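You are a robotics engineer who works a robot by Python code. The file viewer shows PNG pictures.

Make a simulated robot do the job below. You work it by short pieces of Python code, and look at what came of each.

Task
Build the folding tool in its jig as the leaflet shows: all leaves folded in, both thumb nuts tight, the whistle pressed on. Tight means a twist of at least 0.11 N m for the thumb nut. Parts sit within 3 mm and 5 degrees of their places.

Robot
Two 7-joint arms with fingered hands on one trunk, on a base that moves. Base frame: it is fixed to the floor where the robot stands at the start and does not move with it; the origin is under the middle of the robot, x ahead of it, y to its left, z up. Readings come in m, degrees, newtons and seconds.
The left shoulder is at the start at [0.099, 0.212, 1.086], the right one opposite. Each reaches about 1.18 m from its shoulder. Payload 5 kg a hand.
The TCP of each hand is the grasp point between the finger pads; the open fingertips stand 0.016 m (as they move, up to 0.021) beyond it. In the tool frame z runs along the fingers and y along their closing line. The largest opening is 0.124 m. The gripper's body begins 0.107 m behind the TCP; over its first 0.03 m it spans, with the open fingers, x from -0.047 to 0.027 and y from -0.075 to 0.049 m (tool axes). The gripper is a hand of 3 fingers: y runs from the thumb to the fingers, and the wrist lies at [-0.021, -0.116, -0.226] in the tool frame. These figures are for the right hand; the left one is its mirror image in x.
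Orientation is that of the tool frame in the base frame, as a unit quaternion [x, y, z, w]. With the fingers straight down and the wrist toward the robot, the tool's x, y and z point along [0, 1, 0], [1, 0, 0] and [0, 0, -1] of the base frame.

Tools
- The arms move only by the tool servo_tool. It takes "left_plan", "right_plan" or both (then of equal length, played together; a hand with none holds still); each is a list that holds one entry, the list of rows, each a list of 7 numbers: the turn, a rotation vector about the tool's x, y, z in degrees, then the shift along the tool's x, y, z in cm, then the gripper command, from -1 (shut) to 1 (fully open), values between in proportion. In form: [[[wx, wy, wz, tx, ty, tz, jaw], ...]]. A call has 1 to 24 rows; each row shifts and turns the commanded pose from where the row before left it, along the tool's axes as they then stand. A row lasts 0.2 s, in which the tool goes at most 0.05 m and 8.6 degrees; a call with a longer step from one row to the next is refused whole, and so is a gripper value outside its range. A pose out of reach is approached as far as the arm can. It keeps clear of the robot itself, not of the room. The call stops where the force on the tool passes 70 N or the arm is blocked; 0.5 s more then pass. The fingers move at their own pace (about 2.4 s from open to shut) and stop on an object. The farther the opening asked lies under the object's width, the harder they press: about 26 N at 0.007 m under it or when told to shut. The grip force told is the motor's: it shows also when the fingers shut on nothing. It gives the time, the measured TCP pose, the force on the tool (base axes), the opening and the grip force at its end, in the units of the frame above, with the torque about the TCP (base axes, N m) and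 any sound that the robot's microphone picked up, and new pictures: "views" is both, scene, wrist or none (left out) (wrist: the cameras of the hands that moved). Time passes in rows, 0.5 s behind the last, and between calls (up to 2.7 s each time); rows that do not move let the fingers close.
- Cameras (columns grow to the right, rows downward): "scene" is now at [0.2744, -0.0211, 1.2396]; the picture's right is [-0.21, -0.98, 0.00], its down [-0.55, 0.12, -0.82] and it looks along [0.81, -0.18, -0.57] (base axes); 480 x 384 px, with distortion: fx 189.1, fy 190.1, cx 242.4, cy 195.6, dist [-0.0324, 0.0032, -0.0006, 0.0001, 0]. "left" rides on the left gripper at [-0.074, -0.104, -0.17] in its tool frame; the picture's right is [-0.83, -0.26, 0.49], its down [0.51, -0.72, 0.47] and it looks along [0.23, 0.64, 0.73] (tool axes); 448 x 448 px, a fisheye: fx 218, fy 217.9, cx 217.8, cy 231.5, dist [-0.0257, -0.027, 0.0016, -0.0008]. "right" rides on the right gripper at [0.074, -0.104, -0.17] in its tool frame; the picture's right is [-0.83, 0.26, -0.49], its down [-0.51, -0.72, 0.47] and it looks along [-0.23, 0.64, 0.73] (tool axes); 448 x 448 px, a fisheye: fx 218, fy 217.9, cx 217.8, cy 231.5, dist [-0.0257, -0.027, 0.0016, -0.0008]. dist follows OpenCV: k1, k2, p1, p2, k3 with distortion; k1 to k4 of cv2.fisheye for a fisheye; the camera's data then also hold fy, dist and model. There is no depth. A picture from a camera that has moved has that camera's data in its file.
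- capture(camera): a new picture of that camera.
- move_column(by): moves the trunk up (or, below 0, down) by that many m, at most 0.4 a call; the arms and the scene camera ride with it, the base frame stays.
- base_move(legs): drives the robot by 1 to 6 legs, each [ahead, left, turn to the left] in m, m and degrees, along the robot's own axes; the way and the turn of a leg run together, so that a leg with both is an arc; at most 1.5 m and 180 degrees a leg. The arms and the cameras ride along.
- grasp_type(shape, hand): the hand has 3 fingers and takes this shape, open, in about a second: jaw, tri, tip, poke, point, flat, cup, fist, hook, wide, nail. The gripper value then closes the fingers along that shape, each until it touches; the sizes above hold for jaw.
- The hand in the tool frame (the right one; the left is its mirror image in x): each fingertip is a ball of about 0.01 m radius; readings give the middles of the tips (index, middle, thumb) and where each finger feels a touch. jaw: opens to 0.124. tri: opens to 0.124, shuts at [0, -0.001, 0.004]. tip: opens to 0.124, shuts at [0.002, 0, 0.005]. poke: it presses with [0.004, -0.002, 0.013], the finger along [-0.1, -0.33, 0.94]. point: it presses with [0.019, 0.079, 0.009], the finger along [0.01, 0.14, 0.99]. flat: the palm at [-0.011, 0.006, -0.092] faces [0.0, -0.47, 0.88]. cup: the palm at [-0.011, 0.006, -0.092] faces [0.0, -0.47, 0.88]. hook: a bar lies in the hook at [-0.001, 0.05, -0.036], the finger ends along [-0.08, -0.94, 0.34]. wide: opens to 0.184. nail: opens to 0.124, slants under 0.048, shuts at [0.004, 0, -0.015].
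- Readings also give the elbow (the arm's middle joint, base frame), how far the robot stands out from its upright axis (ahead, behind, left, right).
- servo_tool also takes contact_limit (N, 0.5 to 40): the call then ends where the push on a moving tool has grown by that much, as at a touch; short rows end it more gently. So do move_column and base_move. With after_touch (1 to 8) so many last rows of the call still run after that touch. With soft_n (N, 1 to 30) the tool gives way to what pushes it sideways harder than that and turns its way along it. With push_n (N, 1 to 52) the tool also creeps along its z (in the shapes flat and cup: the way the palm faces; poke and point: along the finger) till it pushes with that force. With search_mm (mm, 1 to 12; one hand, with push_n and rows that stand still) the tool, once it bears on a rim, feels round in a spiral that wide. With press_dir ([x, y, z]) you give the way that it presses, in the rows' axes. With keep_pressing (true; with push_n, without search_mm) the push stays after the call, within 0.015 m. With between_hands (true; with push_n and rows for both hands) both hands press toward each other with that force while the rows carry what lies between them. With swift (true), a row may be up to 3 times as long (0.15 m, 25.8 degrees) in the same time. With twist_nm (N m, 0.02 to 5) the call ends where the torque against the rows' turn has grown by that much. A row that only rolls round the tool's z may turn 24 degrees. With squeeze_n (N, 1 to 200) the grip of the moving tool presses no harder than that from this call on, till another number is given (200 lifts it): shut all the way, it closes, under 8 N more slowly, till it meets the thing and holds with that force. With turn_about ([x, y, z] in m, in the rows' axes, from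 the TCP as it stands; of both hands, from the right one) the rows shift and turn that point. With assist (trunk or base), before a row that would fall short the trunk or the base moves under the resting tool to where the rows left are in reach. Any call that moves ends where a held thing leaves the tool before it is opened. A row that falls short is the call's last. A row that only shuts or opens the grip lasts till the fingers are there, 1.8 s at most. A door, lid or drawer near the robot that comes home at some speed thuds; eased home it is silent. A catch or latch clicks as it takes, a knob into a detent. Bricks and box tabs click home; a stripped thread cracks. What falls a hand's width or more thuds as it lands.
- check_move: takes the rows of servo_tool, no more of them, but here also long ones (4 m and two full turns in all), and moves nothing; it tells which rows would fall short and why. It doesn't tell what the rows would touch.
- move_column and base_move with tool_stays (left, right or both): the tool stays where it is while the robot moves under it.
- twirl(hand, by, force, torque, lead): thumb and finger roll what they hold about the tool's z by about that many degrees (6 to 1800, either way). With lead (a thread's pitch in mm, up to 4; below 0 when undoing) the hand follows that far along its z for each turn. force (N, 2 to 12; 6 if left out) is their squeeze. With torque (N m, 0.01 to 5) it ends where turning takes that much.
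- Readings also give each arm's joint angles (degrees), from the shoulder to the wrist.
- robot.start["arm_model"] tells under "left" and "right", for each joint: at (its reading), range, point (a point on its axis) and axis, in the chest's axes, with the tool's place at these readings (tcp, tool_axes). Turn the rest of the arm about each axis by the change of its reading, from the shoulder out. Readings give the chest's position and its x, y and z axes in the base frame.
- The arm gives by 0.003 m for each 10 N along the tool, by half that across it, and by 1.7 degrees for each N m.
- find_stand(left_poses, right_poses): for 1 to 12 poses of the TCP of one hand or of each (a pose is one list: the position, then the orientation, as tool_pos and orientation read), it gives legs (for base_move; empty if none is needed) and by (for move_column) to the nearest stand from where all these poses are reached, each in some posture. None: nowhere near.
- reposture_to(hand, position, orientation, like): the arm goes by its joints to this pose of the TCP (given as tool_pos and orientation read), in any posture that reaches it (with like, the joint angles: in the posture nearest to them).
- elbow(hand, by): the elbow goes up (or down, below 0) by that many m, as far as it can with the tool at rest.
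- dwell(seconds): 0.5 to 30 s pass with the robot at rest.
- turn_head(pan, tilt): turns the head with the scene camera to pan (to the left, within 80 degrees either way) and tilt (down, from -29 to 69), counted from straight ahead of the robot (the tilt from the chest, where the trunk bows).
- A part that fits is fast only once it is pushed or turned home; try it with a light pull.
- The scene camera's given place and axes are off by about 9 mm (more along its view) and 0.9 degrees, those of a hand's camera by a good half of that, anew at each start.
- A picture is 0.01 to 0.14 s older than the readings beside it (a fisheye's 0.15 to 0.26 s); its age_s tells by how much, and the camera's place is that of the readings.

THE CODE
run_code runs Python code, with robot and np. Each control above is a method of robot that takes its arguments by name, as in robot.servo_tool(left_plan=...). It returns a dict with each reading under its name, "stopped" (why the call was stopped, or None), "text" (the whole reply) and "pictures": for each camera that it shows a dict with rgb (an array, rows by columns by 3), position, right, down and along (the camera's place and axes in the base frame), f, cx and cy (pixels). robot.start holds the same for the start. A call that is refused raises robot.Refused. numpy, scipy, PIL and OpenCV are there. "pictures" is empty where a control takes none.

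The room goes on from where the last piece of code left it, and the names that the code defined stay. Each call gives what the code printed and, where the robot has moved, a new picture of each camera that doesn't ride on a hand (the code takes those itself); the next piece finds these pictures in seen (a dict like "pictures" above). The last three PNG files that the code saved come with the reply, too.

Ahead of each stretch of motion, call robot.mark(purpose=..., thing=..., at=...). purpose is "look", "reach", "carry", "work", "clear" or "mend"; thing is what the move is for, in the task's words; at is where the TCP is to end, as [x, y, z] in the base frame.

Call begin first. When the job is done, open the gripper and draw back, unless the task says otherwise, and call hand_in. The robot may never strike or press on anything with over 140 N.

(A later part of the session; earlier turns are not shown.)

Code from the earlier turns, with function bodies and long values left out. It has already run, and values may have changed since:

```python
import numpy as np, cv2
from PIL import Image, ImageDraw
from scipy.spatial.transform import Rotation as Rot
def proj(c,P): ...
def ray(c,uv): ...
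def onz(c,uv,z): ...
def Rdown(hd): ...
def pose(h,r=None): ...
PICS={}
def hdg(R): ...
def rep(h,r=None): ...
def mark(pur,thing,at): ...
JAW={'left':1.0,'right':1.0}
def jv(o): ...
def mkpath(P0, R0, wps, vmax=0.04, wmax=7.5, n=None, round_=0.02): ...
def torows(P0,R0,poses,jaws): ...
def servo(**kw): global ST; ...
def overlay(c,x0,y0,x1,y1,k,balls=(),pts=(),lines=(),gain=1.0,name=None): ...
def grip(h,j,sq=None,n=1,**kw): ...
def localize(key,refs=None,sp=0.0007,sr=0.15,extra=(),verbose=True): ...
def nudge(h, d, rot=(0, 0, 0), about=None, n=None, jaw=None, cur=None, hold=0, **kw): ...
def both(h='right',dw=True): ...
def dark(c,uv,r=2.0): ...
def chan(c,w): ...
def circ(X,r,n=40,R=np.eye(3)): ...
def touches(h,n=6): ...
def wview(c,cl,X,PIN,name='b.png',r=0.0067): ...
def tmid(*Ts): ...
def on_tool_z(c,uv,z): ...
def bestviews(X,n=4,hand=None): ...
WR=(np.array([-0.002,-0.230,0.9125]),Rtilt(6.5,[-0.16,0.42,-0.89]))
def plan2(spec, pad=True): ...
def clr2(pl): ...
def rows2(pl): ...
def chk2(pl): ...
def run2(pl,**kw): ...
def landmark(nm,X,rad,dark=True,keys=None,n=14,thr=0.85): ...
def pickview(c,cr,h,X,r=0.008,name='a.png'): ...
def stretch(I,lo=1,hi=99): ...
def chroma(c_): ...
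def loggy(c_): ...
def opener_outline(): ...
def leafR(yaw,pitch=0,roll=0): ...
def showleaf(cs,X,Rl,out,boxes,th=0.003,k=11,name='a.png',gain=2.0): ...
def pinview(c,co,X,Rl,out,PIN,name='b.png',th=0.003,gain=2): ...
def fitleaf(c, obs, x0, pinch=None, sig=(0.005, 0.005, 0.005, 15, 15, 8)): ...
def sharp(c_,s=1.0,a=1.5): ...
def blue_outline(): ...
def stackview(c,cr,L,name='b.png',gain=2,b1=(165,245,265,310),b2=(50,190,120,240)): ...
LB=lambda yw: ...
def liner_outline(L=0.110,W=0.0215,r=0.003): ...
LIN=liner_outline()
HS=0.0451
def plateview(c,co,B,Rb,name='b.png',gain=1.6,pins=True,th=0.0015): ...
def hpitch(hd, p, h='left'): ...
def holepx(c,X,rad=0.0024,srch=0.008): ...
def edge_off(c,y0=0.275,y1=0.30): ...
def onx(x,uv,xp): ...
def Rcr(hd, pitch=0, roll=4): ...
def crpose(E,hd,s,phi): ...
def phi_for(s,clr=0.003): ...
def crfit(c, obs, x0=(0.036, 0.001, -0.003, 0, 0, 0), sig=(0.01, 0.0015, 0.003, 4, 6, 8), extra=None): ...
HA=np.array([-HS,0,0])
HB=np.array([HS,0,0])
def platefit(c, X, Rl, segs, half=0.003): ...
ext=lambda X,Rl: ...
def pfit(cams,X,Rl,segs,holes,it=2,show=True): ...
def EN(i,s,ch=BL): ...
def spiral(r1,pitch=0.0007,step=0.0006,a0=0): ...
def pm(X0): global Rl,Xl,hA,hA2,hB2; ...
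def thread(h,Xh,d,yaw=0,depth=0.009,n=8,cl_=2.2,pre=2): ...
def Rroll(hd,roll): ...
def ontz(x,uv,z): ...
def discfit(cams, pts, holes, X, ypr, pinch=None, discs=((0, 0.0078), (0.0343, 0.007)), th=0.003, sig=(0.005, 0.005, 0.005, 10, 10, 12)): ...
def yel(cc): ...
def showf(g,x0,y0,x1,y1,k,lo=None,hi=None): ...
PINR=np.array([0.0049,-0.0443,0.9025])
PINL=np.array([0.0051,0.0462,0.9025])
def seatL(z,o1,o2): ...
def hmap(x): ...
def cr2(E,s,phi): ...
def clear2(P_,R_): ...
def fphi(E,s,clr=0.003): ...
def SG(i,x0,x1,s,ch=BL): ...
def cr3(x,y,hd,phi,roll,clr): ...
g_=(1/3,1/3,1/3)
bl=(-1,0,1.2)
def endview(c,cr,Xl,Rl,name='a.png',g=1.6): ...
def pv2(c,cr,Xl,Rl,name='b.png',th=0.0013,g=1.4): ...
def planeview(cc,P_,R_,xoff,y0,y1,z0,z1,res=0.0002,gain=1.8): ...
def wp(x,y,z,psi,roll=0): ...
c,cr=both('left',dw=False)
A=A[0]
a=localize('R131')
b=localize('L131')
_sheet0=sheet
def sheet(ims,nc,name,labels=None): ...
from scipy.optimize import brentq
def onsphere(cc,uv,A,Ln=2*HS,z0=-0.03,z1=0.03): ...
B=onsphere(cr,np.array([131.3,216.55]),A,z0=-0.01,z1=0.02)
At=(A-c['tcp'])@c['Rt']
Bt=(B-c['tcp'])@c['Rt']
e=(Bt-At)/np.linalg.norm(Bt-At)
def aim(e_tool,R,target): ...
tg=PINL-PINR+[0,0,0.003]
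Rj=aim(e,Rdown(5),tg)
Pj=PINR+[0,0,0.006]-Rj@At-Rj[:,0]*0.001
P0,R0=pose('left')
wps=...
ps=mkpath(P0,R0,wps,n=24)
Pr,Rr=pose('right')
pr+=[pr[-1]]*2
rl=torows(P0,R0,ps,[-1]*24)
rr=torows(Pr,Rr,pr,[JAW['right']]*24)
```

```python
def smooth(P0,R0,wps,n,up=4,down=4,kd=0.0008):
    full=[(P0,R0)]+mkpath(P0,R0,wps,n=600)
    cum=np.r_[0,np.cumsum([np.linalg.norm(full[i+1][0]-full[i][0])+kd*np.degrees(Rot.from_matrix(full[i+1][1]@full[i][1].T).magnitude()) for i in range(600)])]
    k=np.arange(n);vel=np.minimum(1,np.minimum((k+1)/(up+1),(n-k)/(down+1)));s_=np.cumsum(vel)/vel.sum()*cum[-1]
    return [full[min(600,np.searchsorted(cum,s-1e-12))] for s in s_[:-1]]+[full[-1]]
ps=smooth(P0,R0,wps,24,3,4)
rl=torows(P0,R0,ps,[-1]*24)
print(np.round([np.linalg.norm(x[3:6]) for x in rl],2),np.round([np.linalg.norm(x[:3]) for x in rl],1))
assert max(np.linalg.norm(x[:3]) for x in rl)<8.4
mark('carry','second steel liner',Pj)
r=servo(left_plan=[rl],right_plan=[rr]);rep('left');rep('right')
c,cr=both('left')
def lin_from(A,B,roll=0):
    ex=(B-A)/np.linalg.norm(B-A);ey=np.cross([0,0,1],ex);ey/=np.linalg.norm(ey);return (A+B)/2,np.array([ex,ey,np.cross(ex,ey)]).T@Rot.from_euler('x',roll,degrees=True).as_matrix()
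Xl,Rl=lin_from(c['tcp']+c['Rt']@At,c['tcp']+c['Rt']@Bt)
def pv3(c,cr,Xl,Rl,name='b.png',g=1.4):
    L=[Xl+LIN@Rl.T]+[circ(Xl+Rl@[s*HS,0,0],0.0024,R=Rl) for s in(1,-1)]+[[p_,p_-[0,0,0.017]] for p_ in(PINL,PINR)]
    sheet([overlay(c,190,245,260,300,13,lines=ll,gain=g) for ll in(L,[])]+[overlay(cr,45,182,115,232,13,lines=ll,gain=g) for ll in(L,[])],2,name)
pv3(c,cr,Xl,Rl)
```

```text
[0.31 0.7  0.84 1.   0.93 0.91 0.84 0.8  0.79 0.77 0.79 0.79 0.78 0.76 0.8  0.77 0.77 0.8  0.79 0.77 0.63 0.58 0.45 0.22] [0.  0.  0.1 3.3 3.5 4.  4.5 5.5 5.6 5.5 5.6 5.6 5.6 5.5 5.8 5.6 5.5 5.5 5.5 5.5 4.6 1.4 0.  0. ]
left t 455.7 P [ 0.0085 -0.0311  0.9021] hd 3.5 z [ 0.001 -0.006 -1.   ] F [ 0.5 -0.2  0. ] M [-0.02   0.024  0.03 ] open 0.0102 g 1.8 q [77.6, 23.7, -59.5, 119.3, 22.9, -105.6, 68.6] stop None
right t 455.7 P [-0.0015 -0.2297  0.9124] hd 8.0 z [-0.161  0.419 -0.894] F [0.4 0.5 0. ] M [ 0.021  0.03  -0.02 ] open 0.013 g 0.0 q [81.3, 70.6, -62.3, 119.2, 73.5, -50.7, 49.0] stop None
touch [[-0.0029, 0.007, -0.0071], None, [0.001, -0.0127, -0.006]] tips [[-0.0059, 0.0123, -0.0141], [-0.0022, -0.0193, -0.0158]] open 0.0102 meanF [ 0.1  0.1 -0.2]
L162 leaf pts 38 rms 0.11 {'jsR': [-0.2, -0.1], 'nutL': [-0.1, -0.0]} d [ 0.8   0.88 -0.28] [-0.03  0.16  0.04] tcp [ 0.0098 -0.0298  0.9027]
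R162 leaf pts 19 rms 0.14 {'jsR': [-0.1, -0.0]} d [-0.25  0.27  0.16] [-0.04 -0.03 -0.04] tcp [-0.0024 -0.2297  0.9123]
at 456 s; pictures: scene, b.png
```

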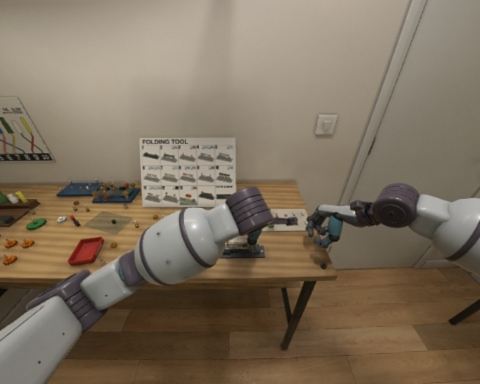

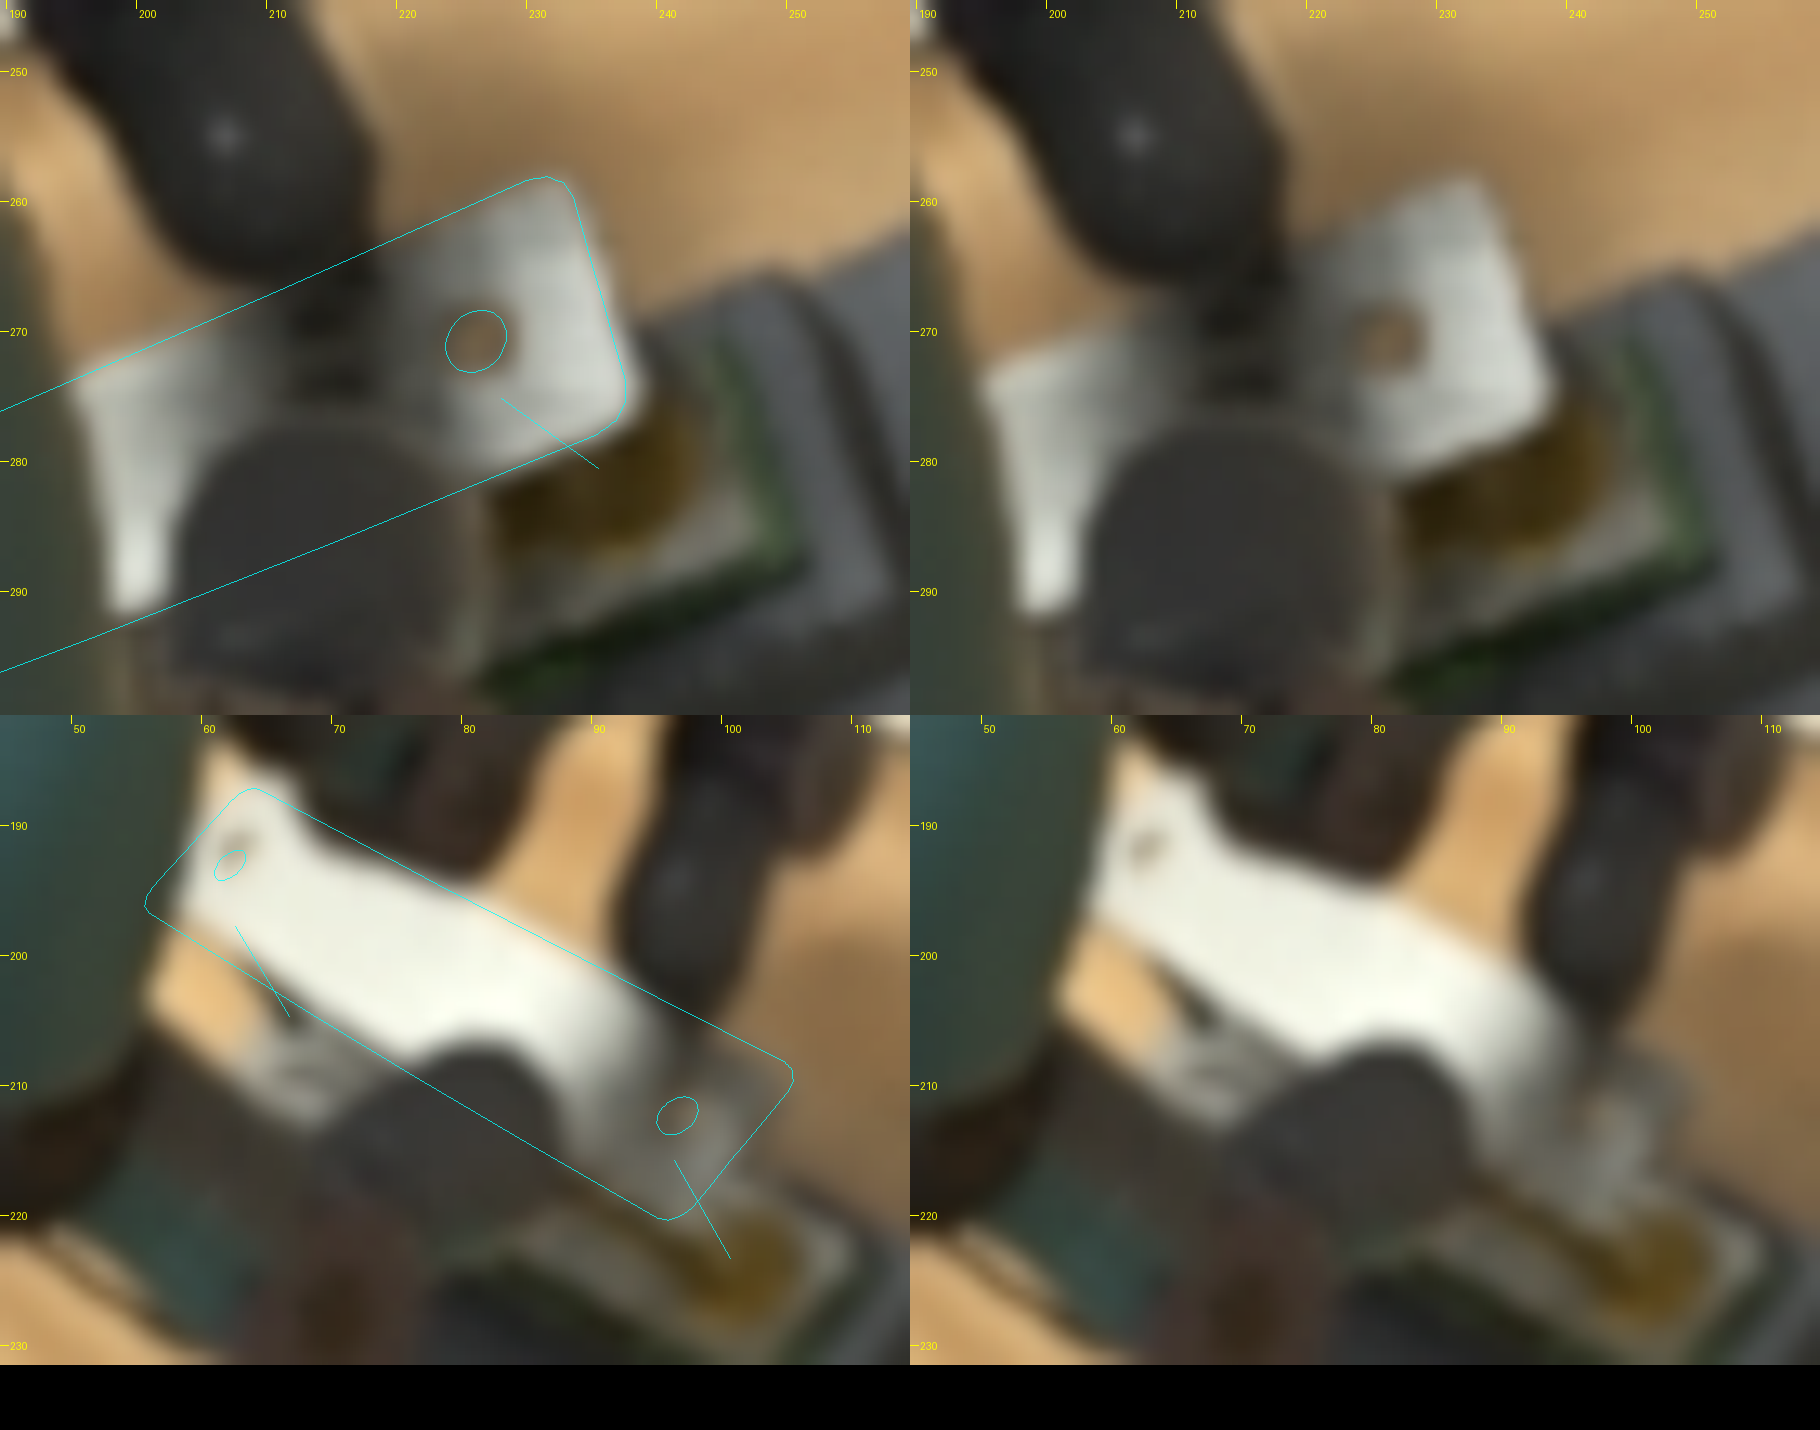

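```python
def fitlin(c,cr,Xl,Rl,uA=None,uB=None,extra=()):
    segs=[SG(0,-0.052,-0.043,-1,bl),SG(0,-0.022,-0.014,-1,bl),SG(0,-0.052,-0.042,1,bl),EN(0,-1,bl),SG(1,-0.012,0.003,-1,bl),SG(1,0.034,0.044,1,bl),SG(1,0.008,0.026,1,g_)]+list(extra)
    ho=[]
    if uA is not None: ho.append((0,HA,np.array(uA),0.25))
    if uB is not None: ho.append((1,HB,np.array(uB),0.25))
    Xl,Rl=pfit([c,cr],Xl,Rl,segs,ho);return Xl,Rl
print(holepx(cr,onz(cr,np.array([62.7,191.7]),0.912),srch=0.003))
Xl,Rl=fitlin(c,cr,Xl,Rl,[226.4,270.7],[62.7,191.7])
pv3(c,cr,Xl,Rl)
print('A in tool',(Xl+Rl@HA-c['tcp'])@c['Rt'],'B',(Xl+Rl@HB-c['tcp'])@c['Rt'])
```

```text
(array([ 62.5547, 191.7434]), np.float32(0.9131411))
X [  7.4  -2.  912. ] ypr [87.3 -1.5  1. ] grow [0.1  0.18] sd [1.41 1.59 2.72] [3.1 2.  1.4] res [ 0.  -0.3 -0.1 -0.3  0.2 -0.2 -0.1  0.4  0.2 -0.1  0.2]
hole-pin [ 0.37 -2.72  8.38]
hole-pin [ 4.38 -3.15 10.68]
A in tool [-0.017  -0.0056 -0.0081] B [ 0.0727  0.004  -0.0108]
at 456 s; pictures: b.png
```

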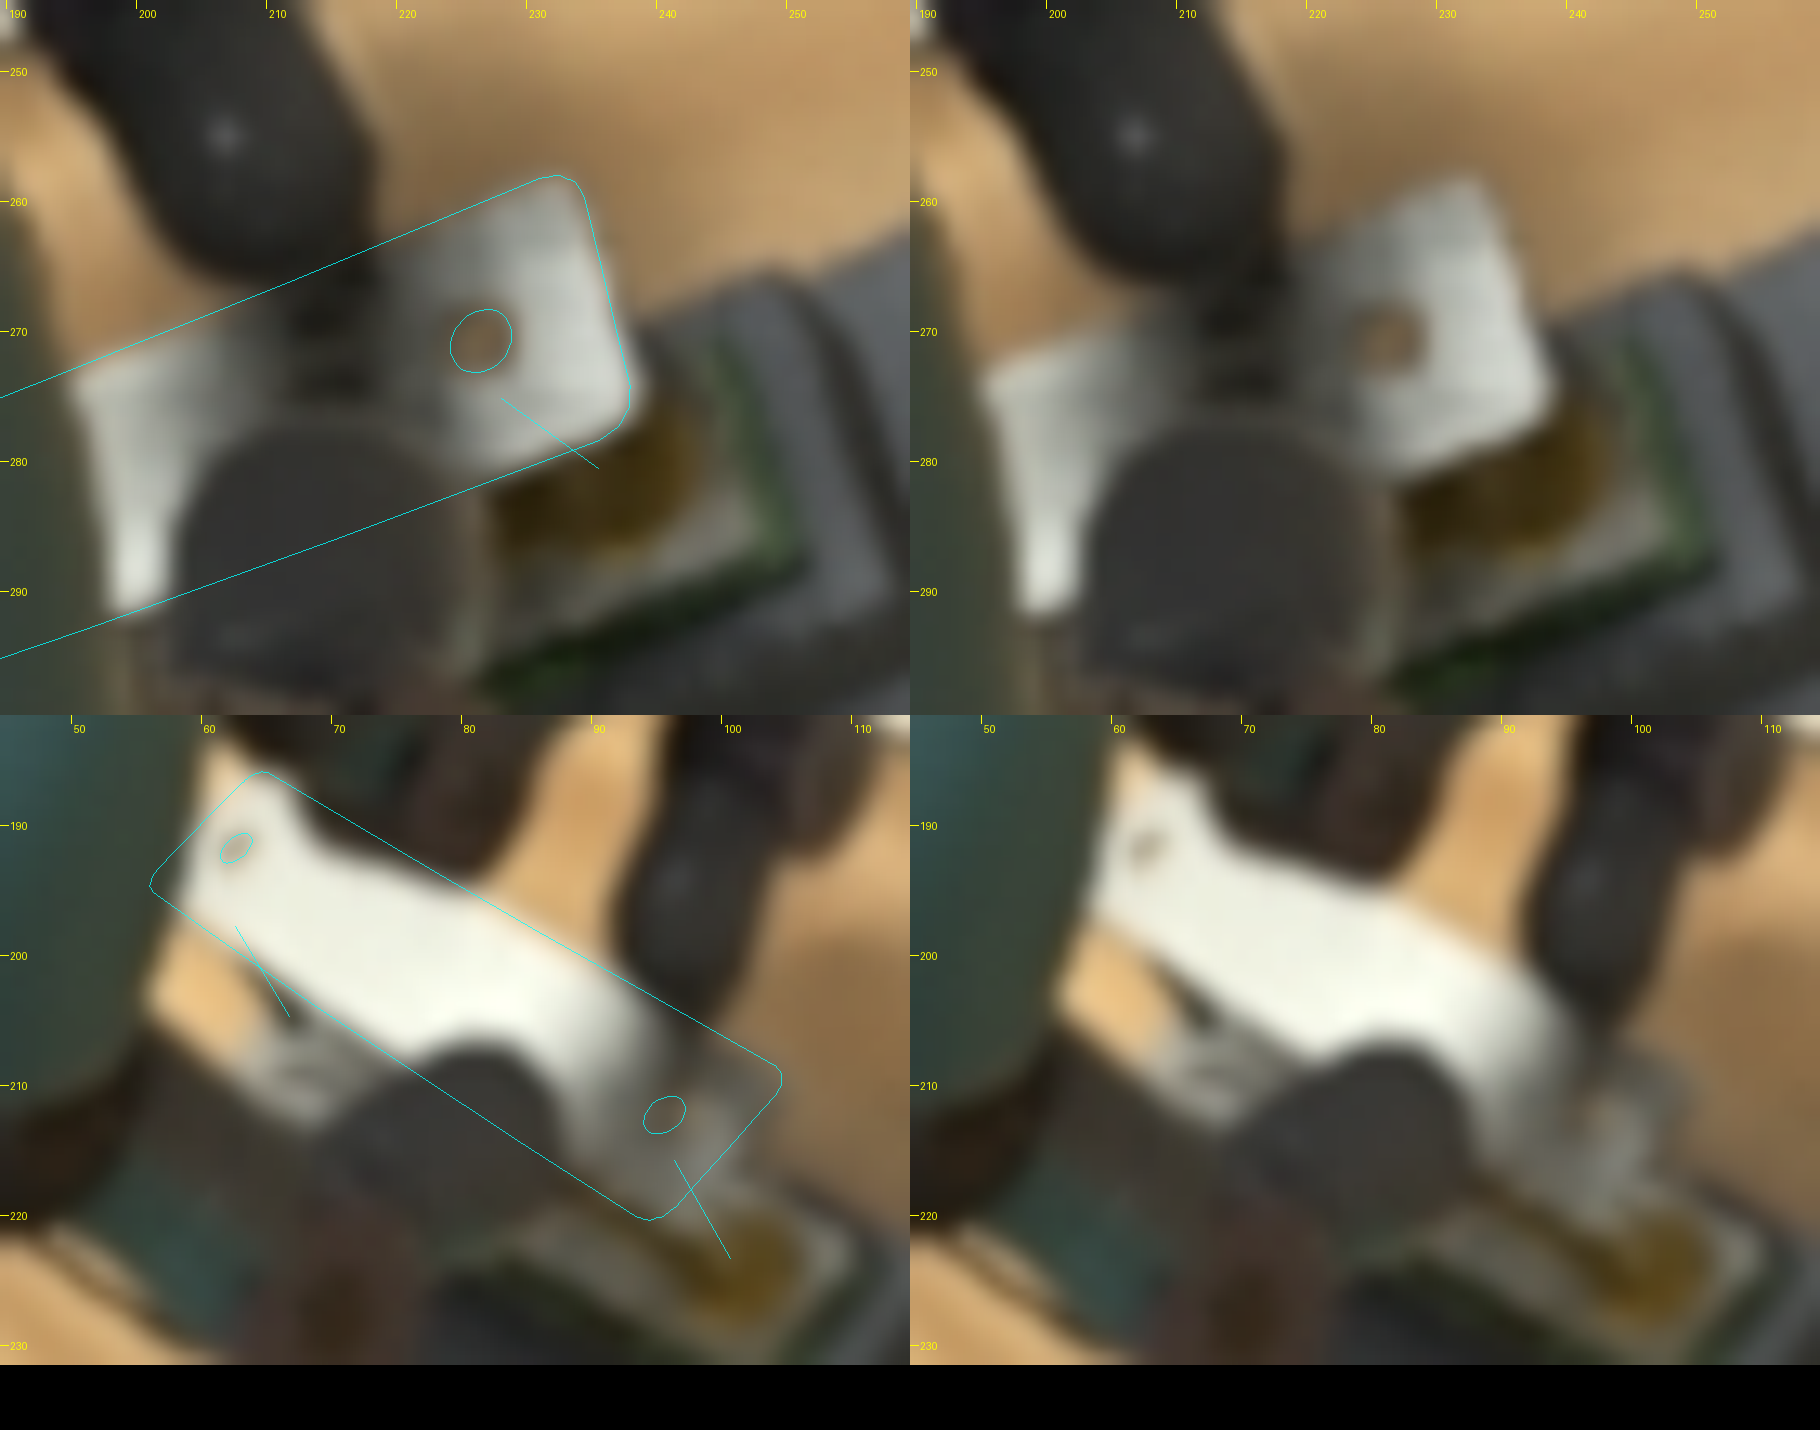

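```python
def ontool(cc,uv,zt):
    v=ray(cc,uv)@cc['Rt'];o=(cc['position']-cc['tcp'])@cc['Rt'];return cc['tcp']+cc['Rt']@(o+v*(zt-o[2])/v[2])
for zt in(-0.0055,-0.0063,-0.007):
    A=ontool(c,np.array([226.4,270.7]),zt);B=onsphere(cr,np.array([62.6,191.72]),A,z0=-0.015,z1=0.015)
    print(zt,'A-pin',((A-PINR)*1000).round(2),'B-pin',((B-PINL)*1000).round(2),'A in right cam',proj(cr,A).round(2))
```

```text
-0.0055 A-pin [ 1.94 -1.68  5.78] B-pin [ 4.65 -2.13 10.14] A in right cam [ 96.53 212.4 ]
-0.0063 A-pin [ 1.48 -1.97  6.58] B-pin [ 4.55 -2.41 10.33] A in right cam [ 96.25 212.34]
-0.007 A-pin [ 1.08 -2.23  7.29] B-pin [ 4.47 -2.66 10.5 ] A in right cam [ 96.   212.29]
at 456 s; pictures: none, as the robot has not moved
```

```python
A=ontool(c,np.array([226.4,270.7]),-0.0063)
mark('carry','second steel liner',pose('left')[0]+[-0.0015,0.002,-0.0075])
r=thread('left',A,[-0.0015,0.002,-0.002],yaw=1.95,depth=0.0055,n=6,cl_=1.4,pre=3)
c,cr=both('left')
def lin_now(uA=(226.4,270.7),uB=None,zt=-0.0063):
    A=ontool(c,np.array(uA),zt)
    if uB is None: return A,c['tcp']+c['Rt']@Bt
    return A,onsphere(cr,np.array(uB),A,z0=-0.015,z1=0.015)
cprev=localize('L162');Bt=(onsphere(localize('R162'),np.array([62.6,191.72]),A,z0=-0.015,z1=0.015)-cprev['tcp'])@cprev['Rt']
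A,B=lin_now();print('A-pin',((A-PINR)*1000).round(2),'B-pin',((B-PINL)*1000).round(2))
Xl,Rl=lin_from(A,B);pv3(c,cr,Xl,Rl)
```

```text
left t 458.3 P [ 0.0071 -0.0279  0.8955] hd 5.5 z [-0.002 -0.008 -1.   ] F [-0.4 -0.1  0.3] M [-0.007  0.019 -0.04 ] open 0.0102 g 2.2 q [76.9, 23.5, -59.7, 119.3, 21.6, -106.5, 70.1] stop None
   err mm [0.8 0.9 0.8]
touch [[-0.0033, 0.0071, -0.0073], None, [0.001, -0.0138, -0.0052]] tips [[-0.0059, 0.0123, -0.0141], [-0.0022, -0.0193, -0.0158]] open 0.0102 meanF [ 0.5 -0.1 -0.3]
L163 leaf pts 38 rms 0.12 {'jsR': [-0.1, -0.1], 'nutL': [-0.1, 0.0]} d [0.62 0.07 0.57] [0.02 0.07 0.05] tcp [ 0.0078 -0.028   0.8963]
R163 leaf pts 19 rms 0.14 {'jsR': [-0.1, 0.0]} d [-0.3   0.25  0.15] [-0.04 -0.03 -0.04] tcp [-0.0025 -0.2297  0.9123]
L162 leaf pts 38 rms 0.11 {'jsR': [-0.2, -0.1], 'nutL': [-0.1, -0.0]} d [ 0.8   0.88 -0.28] [-0.03  0.16  0.04] tcp [ 0.0098 -0.0298  0.9027]
R162 leaf pts 19 rms 0.14 {'jsR': [-0.1, -0.0]} d [-0.25  0.27  0.16] [-0.04 -0.03 -0.04] tcp [-0.0024 -0.2297  0.9123]
A-pin [ 0.03 -0.26  0.15] B-pin [-0.14 -0.63  3.83]
at 459 s; pictures: scene, b.png
```

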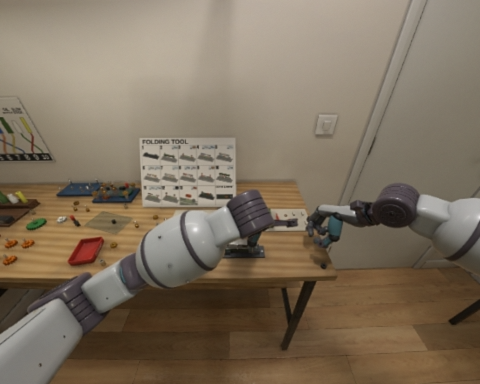

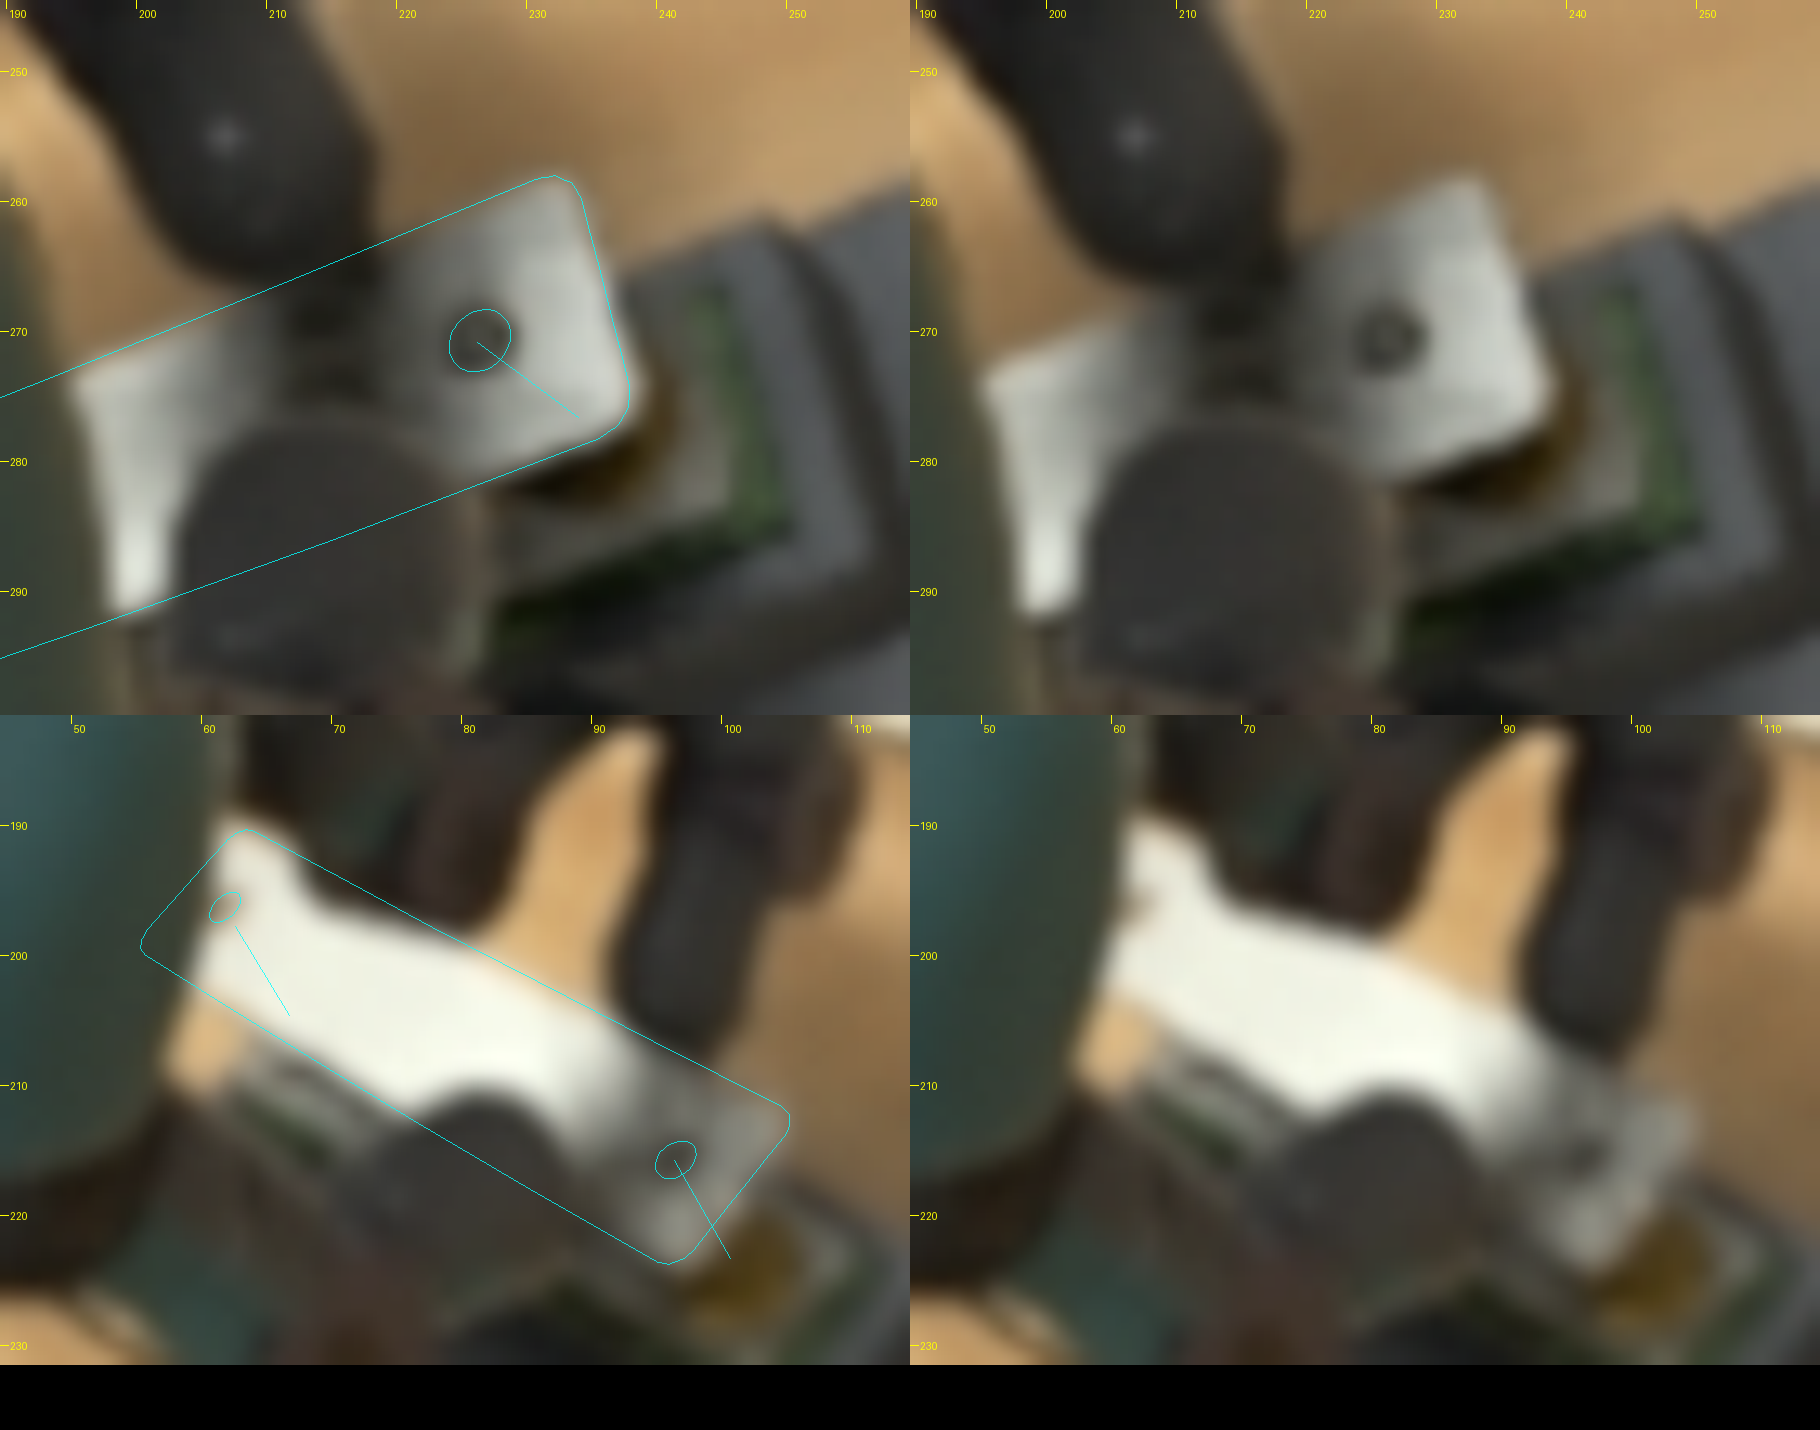

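```python
r=nudge('left',[0,0.0002,-0.008],n=8,contact_limit=1.4)
c,cr=both('left')
A,B=lin_now();print('A-pin',((A-PINR)*1000).round(2),'B-pin',((B-PINL)*1000).round(2))
Xl,Rl=lin_from(A,B);pv3(c,cr,Xl,Rl)
```

```text
left t 460.5 P [ 0.0063 -0.0287  0.8877] hd 5.5 z [-0.002 -0.008 -1.   ] F [-0.2 -0.4  0.3] M [-0.026  0.011  0.01 ] open 0.0102 g 1.1 q [76.3, 23.7, -60.0, 119.0, 21.0, -105.8, 70.1] stop None
touch [[-0.0032, 0.0074, -0.007], None, [0.0009, -0.0125, -0.0062]] tips [[-0.0059, 0.0123, -0.0141], [-0.0022, -0.0193, -0.0158]] open 0.0102 meanF [-0.  -0.  -0.3]
L164 leaf pts 40 rms 0.15 {'jsR': [-0.1, -0.1], 'nutL': [-0.1, -0.1]} d [1.08 0.33 0.59] [0.02 0.05 0.05] tcp [ 0.0077 -0.0282  0.888 ]
R164 leaf pts 19 rms 0.14 {'jsR': [-0.1, 0.0]} d [-0.29  0.25  0.15] [-0.04 -0.03 -0.04] tcp [-0.0025 -0.2297  0.9123]
A-pin [-0.03 -0.49 -8.07] B-pin [-0.2  -0.87 -4.4 ]
at 461 s; pictures: scene, b.png
```

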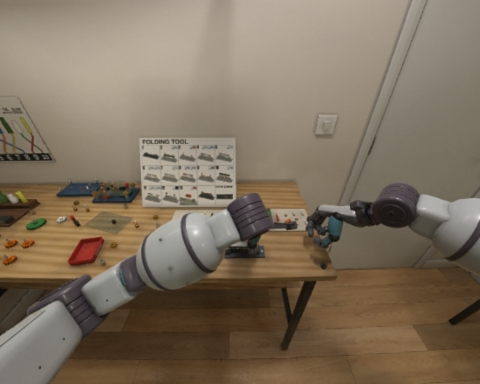

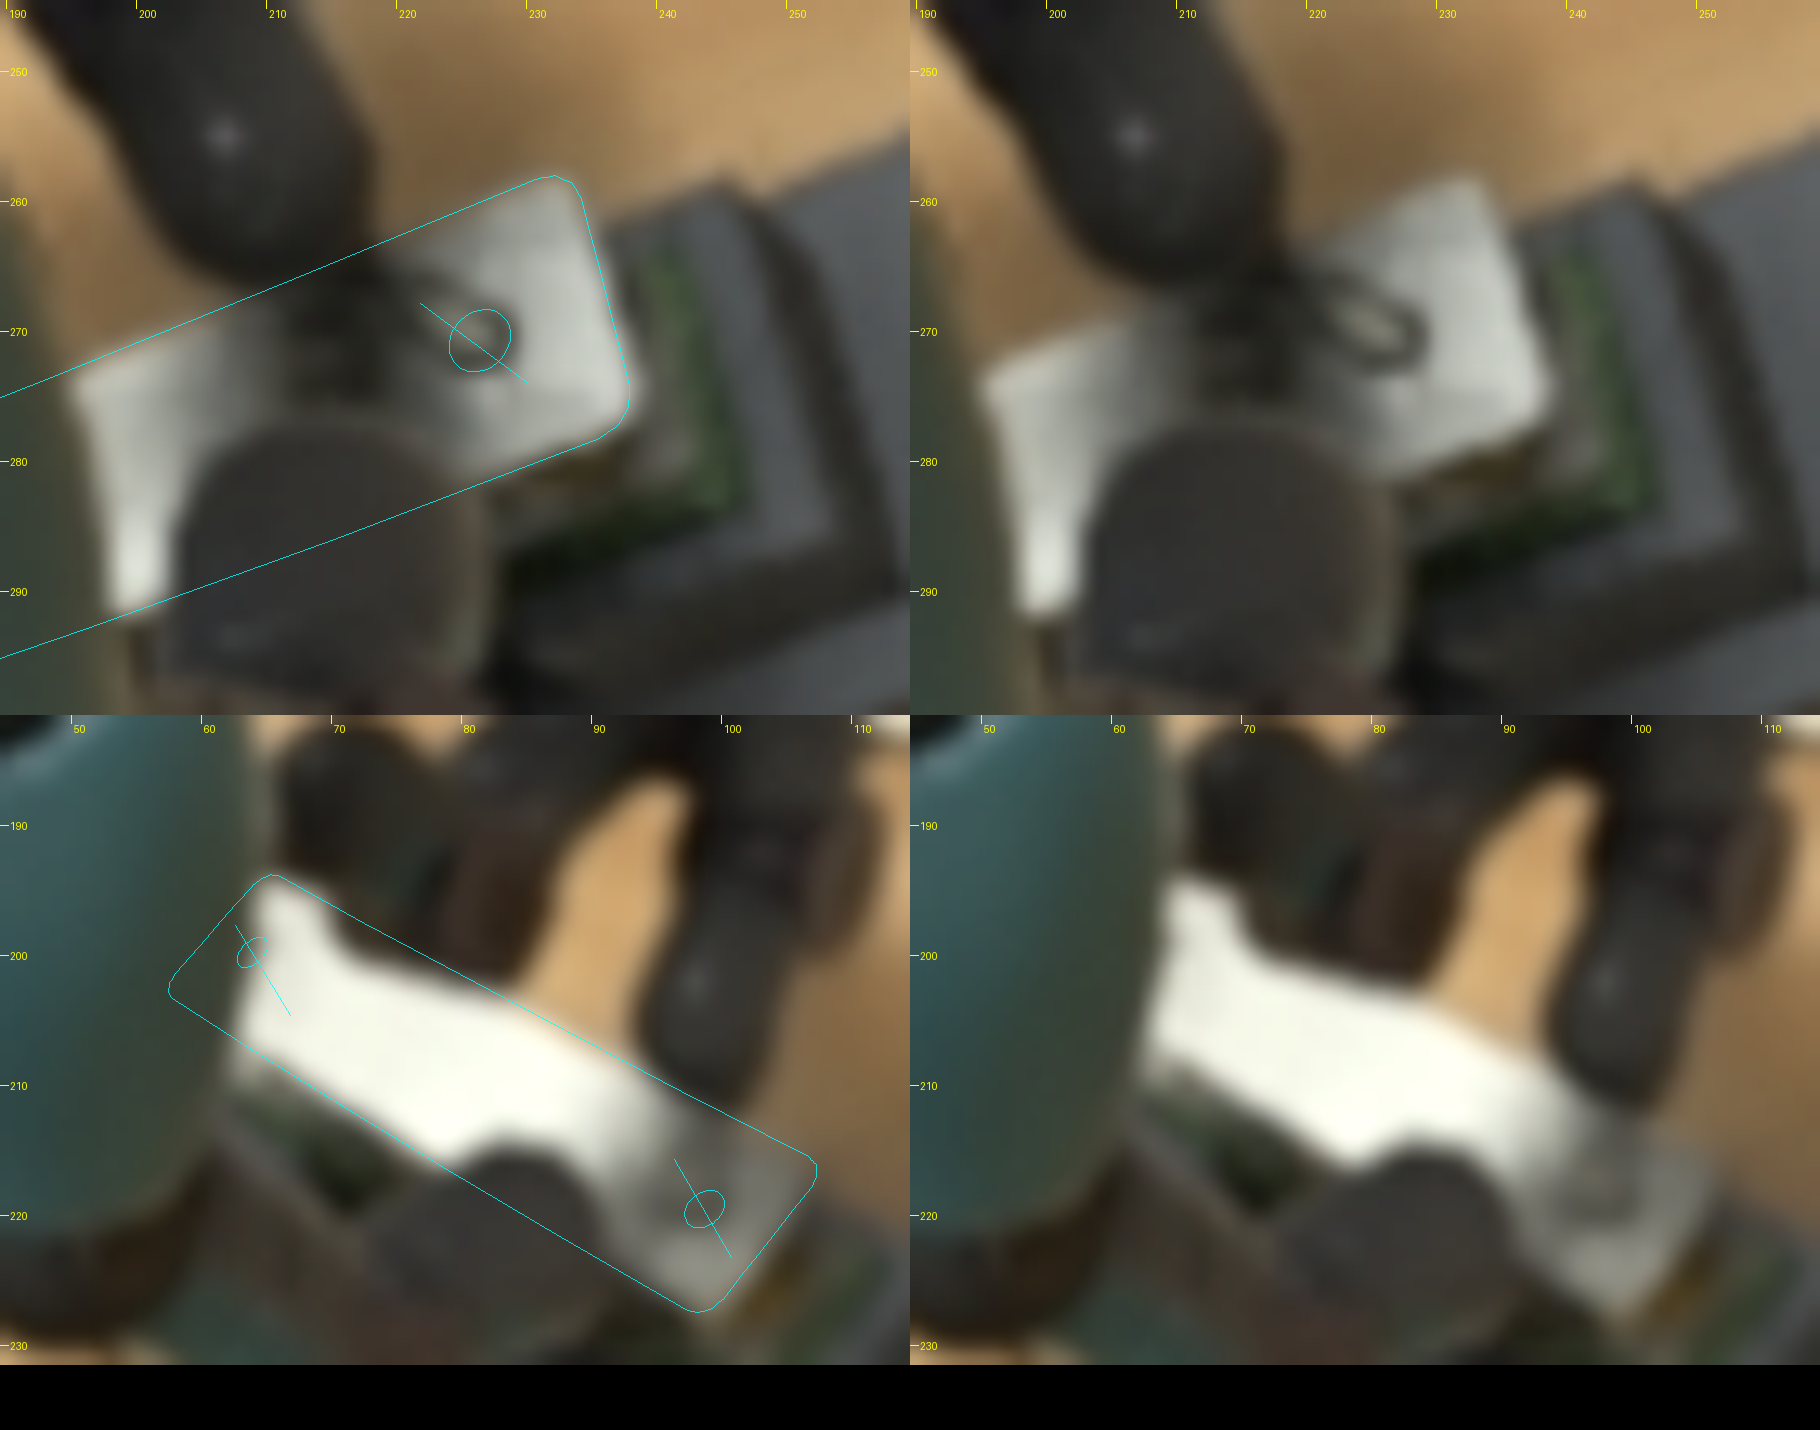

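```python
mark('carry','second steel liner',pose('left')[0]+[0,0,-0.0065])
P0,R0=pose('left');Ah=P0+(A-c['tcp'])
r=nudge('left',[0,0.0003,-0.0062],rot=(-1.8,0,0),about=Ah,n=5,contact_limit=1.6)
mark('clear','second steel liner',pose('left')[0])
grip('left',jv(0.026))
c,cr=both('left')
Xs=(PINL+PINR)/2;Xs[2]=0.8863;Rs=Rot.from_euler('z',89.87,degrees=True).as_matrix()
pv3(c,cr,Xs,Rs)
```

```text
left t 462.3 P [ 0.0061 -0.0286  0.88  ] hd 5.6 z [-0.002 -0.038 -0.999] F [ 0.   0.2 -0.5] M [-0.017  0.015  0.   ] open 0.0102 g 1.5 q [75.4, 24.5, -59.9, 119.2, 21.3, -103.7, 71.0] stop None
left t 463.6 P [ 0.0062 -0.0283  0.8804] hd 5.6 z [-0.002 -0.038 -0.999] F [-0.5  0.  -0.9] M [ 0.022 -0.002 -0.01 ] open 0.0255 g 0.1 q [75.4, 24.5, -59.9, 119.2, 21.3, -103.7, 71.0] stop None
   tips [[-0.005, 0.0229, -0.0142], [0.0116, -0.0038, -0.0584], [-0.0029, -0.0232, -0.016]] []
touch None tips [[-0.005, 0.0229, -0.0142], [-0.0029, -0.0232, -0.016]] open 0.0255 meanF [ 0.1 -0.3 -0. ]
L165 leaf pts 40 rms 0.1 {'jsR': [-0.0, -0.1], 'nutL': [-0.2, -0.1]} d [0.59 0.42 0.76] [0.05 0.09 0.  ] tcp [ 0.0071 -0.028   0.8815]
R165 leaf pts 19 rms 0.15 {'jsR': [-0.1, 0.0]} d [-0.32  0.26  0.16] [-0.04 -0.03 -0.04] tcp [-0.0026 -0.2297  0.9123]
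at 464 s; pictures: scene, b.png
```

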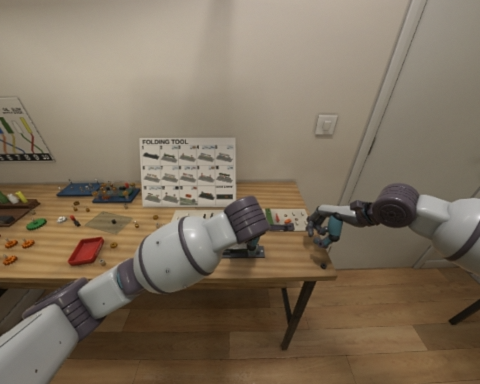

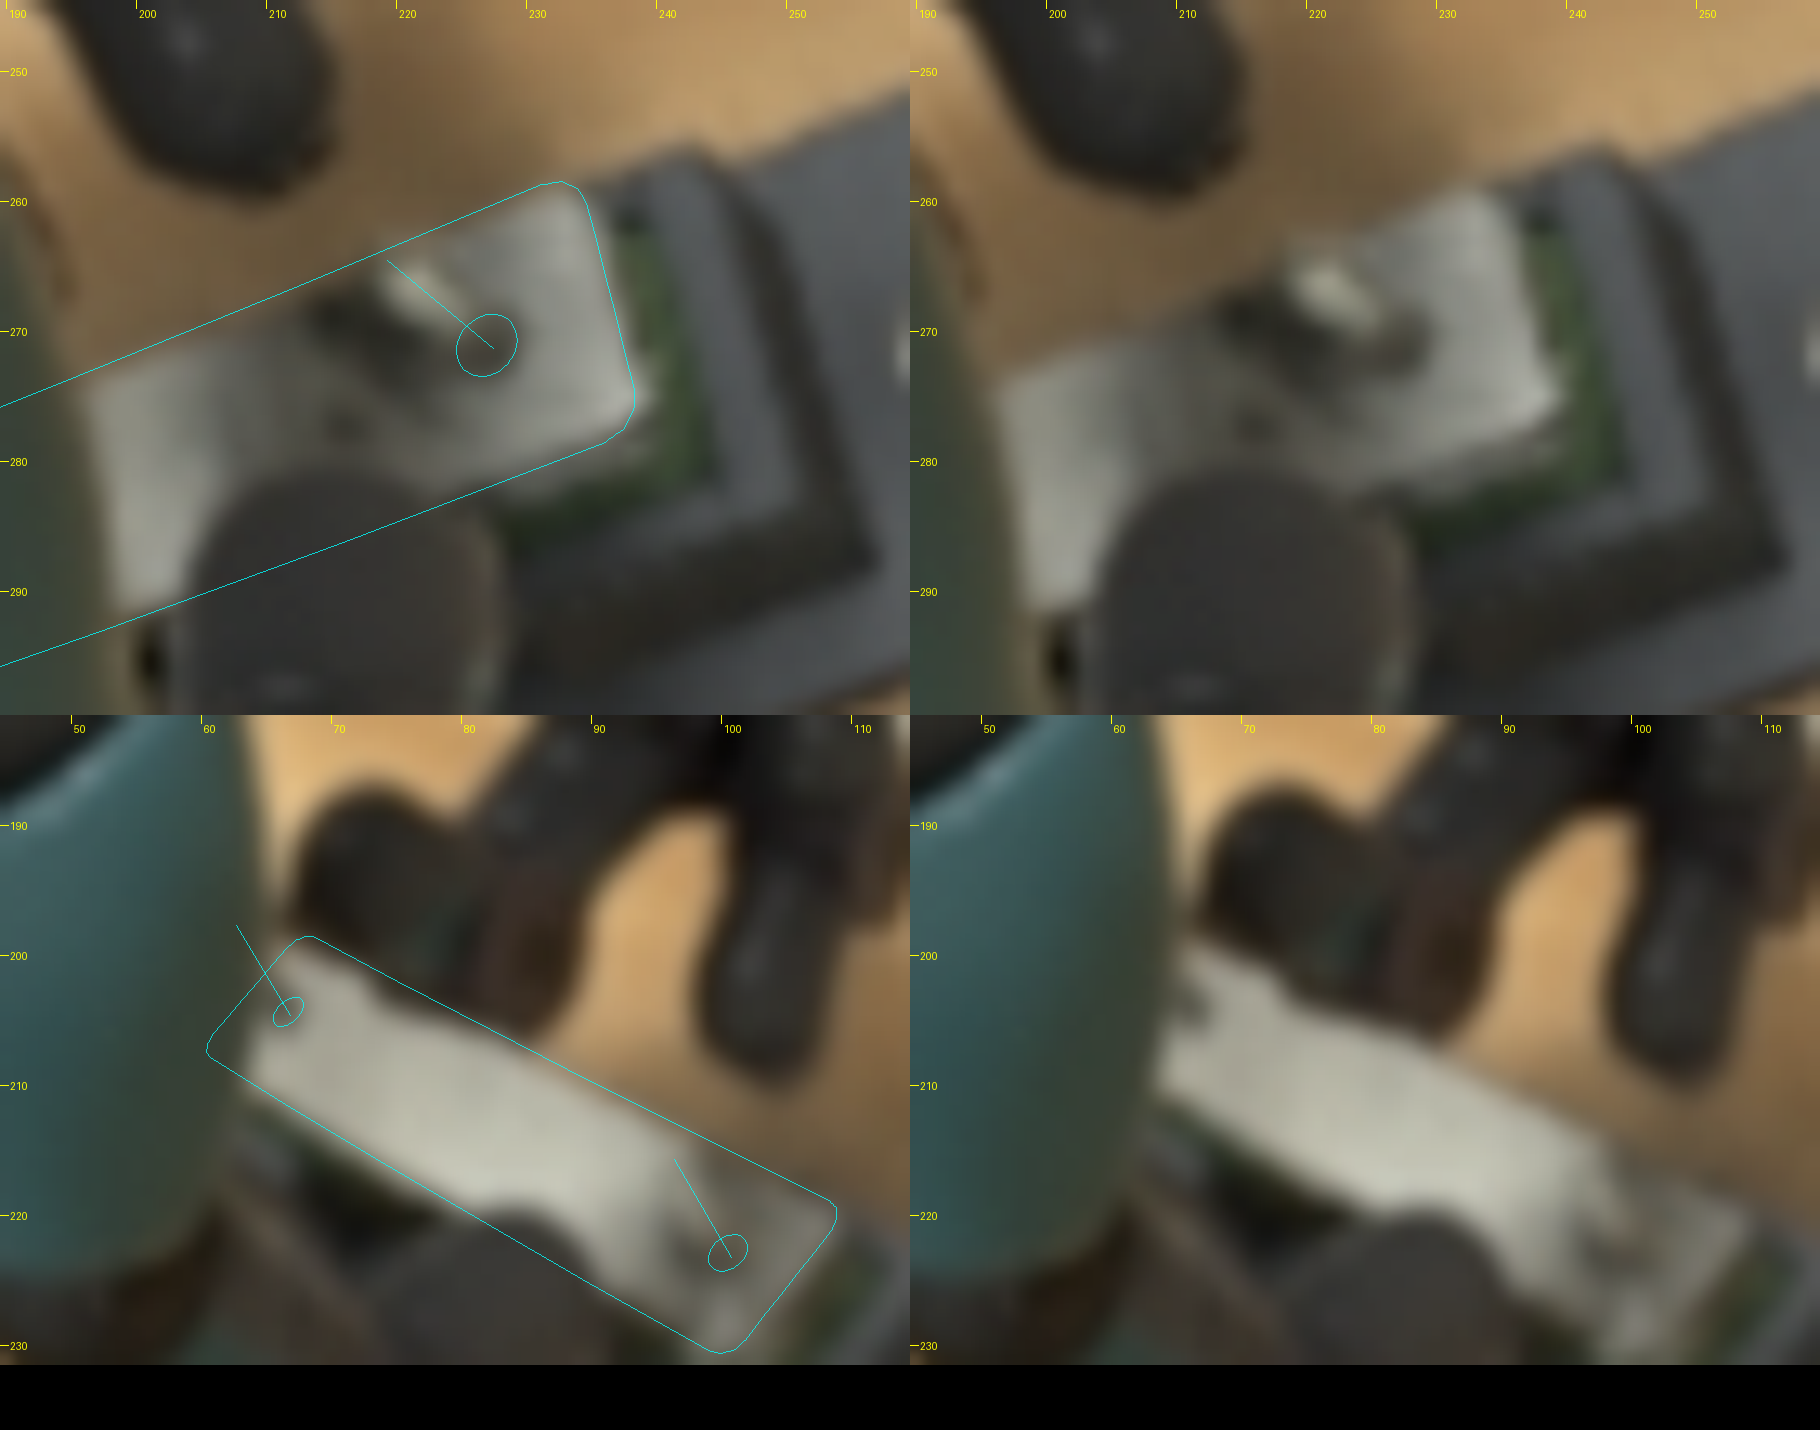

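```python
F0=np.array([0.172,0.122,0.859])
ims=[];lab=[]
cand=[]
for k,v in PICS.items():
    if not isinstance(v,dict) or 'cam' not in v: continue
    try:
        u=proj(v,F0)
    except Exception: continue
    d=np.linalg.norm(v['position']-F0)
    if np.hypot(u[0]-218,u[1]-231)<205 and v['cam']!='scene' and d<0.27: cand.append((k,round(d,3),u.round(0)))
print(cand)
```

```text
[('L3', np.float64(0.251), array([296., 393.])), ('L4', np.float64(0.25), array([296., 391.])), ('R6', np.float64(0.262), array([234., 255.])), ('R7', np.float64(0.255), array([241., 253.])), ('R8', np.float64(0.255), array([241., 253.])), ('R9', np.float64(0.268), array([233., 258.])), ('R48', np.float64(0.196), array([199., 340.])), ('R49', np.float64(0.188), array([204., 341.])), ('R50', np.float64(0.188), array([204., 341.])), ('L114', np.float64(0.213), array([364., 209.])), ('L115', np.float64(0.201), array([364., 203.])), ('L125', np.float64(0.192), array([253., 399.])), ('L126', np.float64(0.183), array([244., 403.])), ('L138', np.float64(0.209), array([304., 413.])), ('L139', np.float64(0.198), array([298., 417.])), ('L140', np.float64(0.198), array([297., 418.])), ('L141', np.float64(0.212), array([258., 429.])), ('L142', np.float64(0.213), array([254., 429.])), ('L143', np.float64(0.211), array([255., 429.])), ('L144', np.float64(0.236), array([227., 431.])), ('L145', np.float64(0.225), array([237., 426.])), ('L146', np.float64(0.225), array([237., 426.])), ('L147', np.float64(0.248), array([232., 424.])), ('L156', np.float64(0.175), array([245., 431.])), ('L157', np.float64(0.168), array([242., 434.])), ('L158', np.float64(0.179), array([234., 434.])), ('L159', np.float64(0.176), array([227., 434.])), ('L160', np.float64(0.175), array([225., 434.]))]
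at 464 s; pictures: none, as the robot has not moved
```

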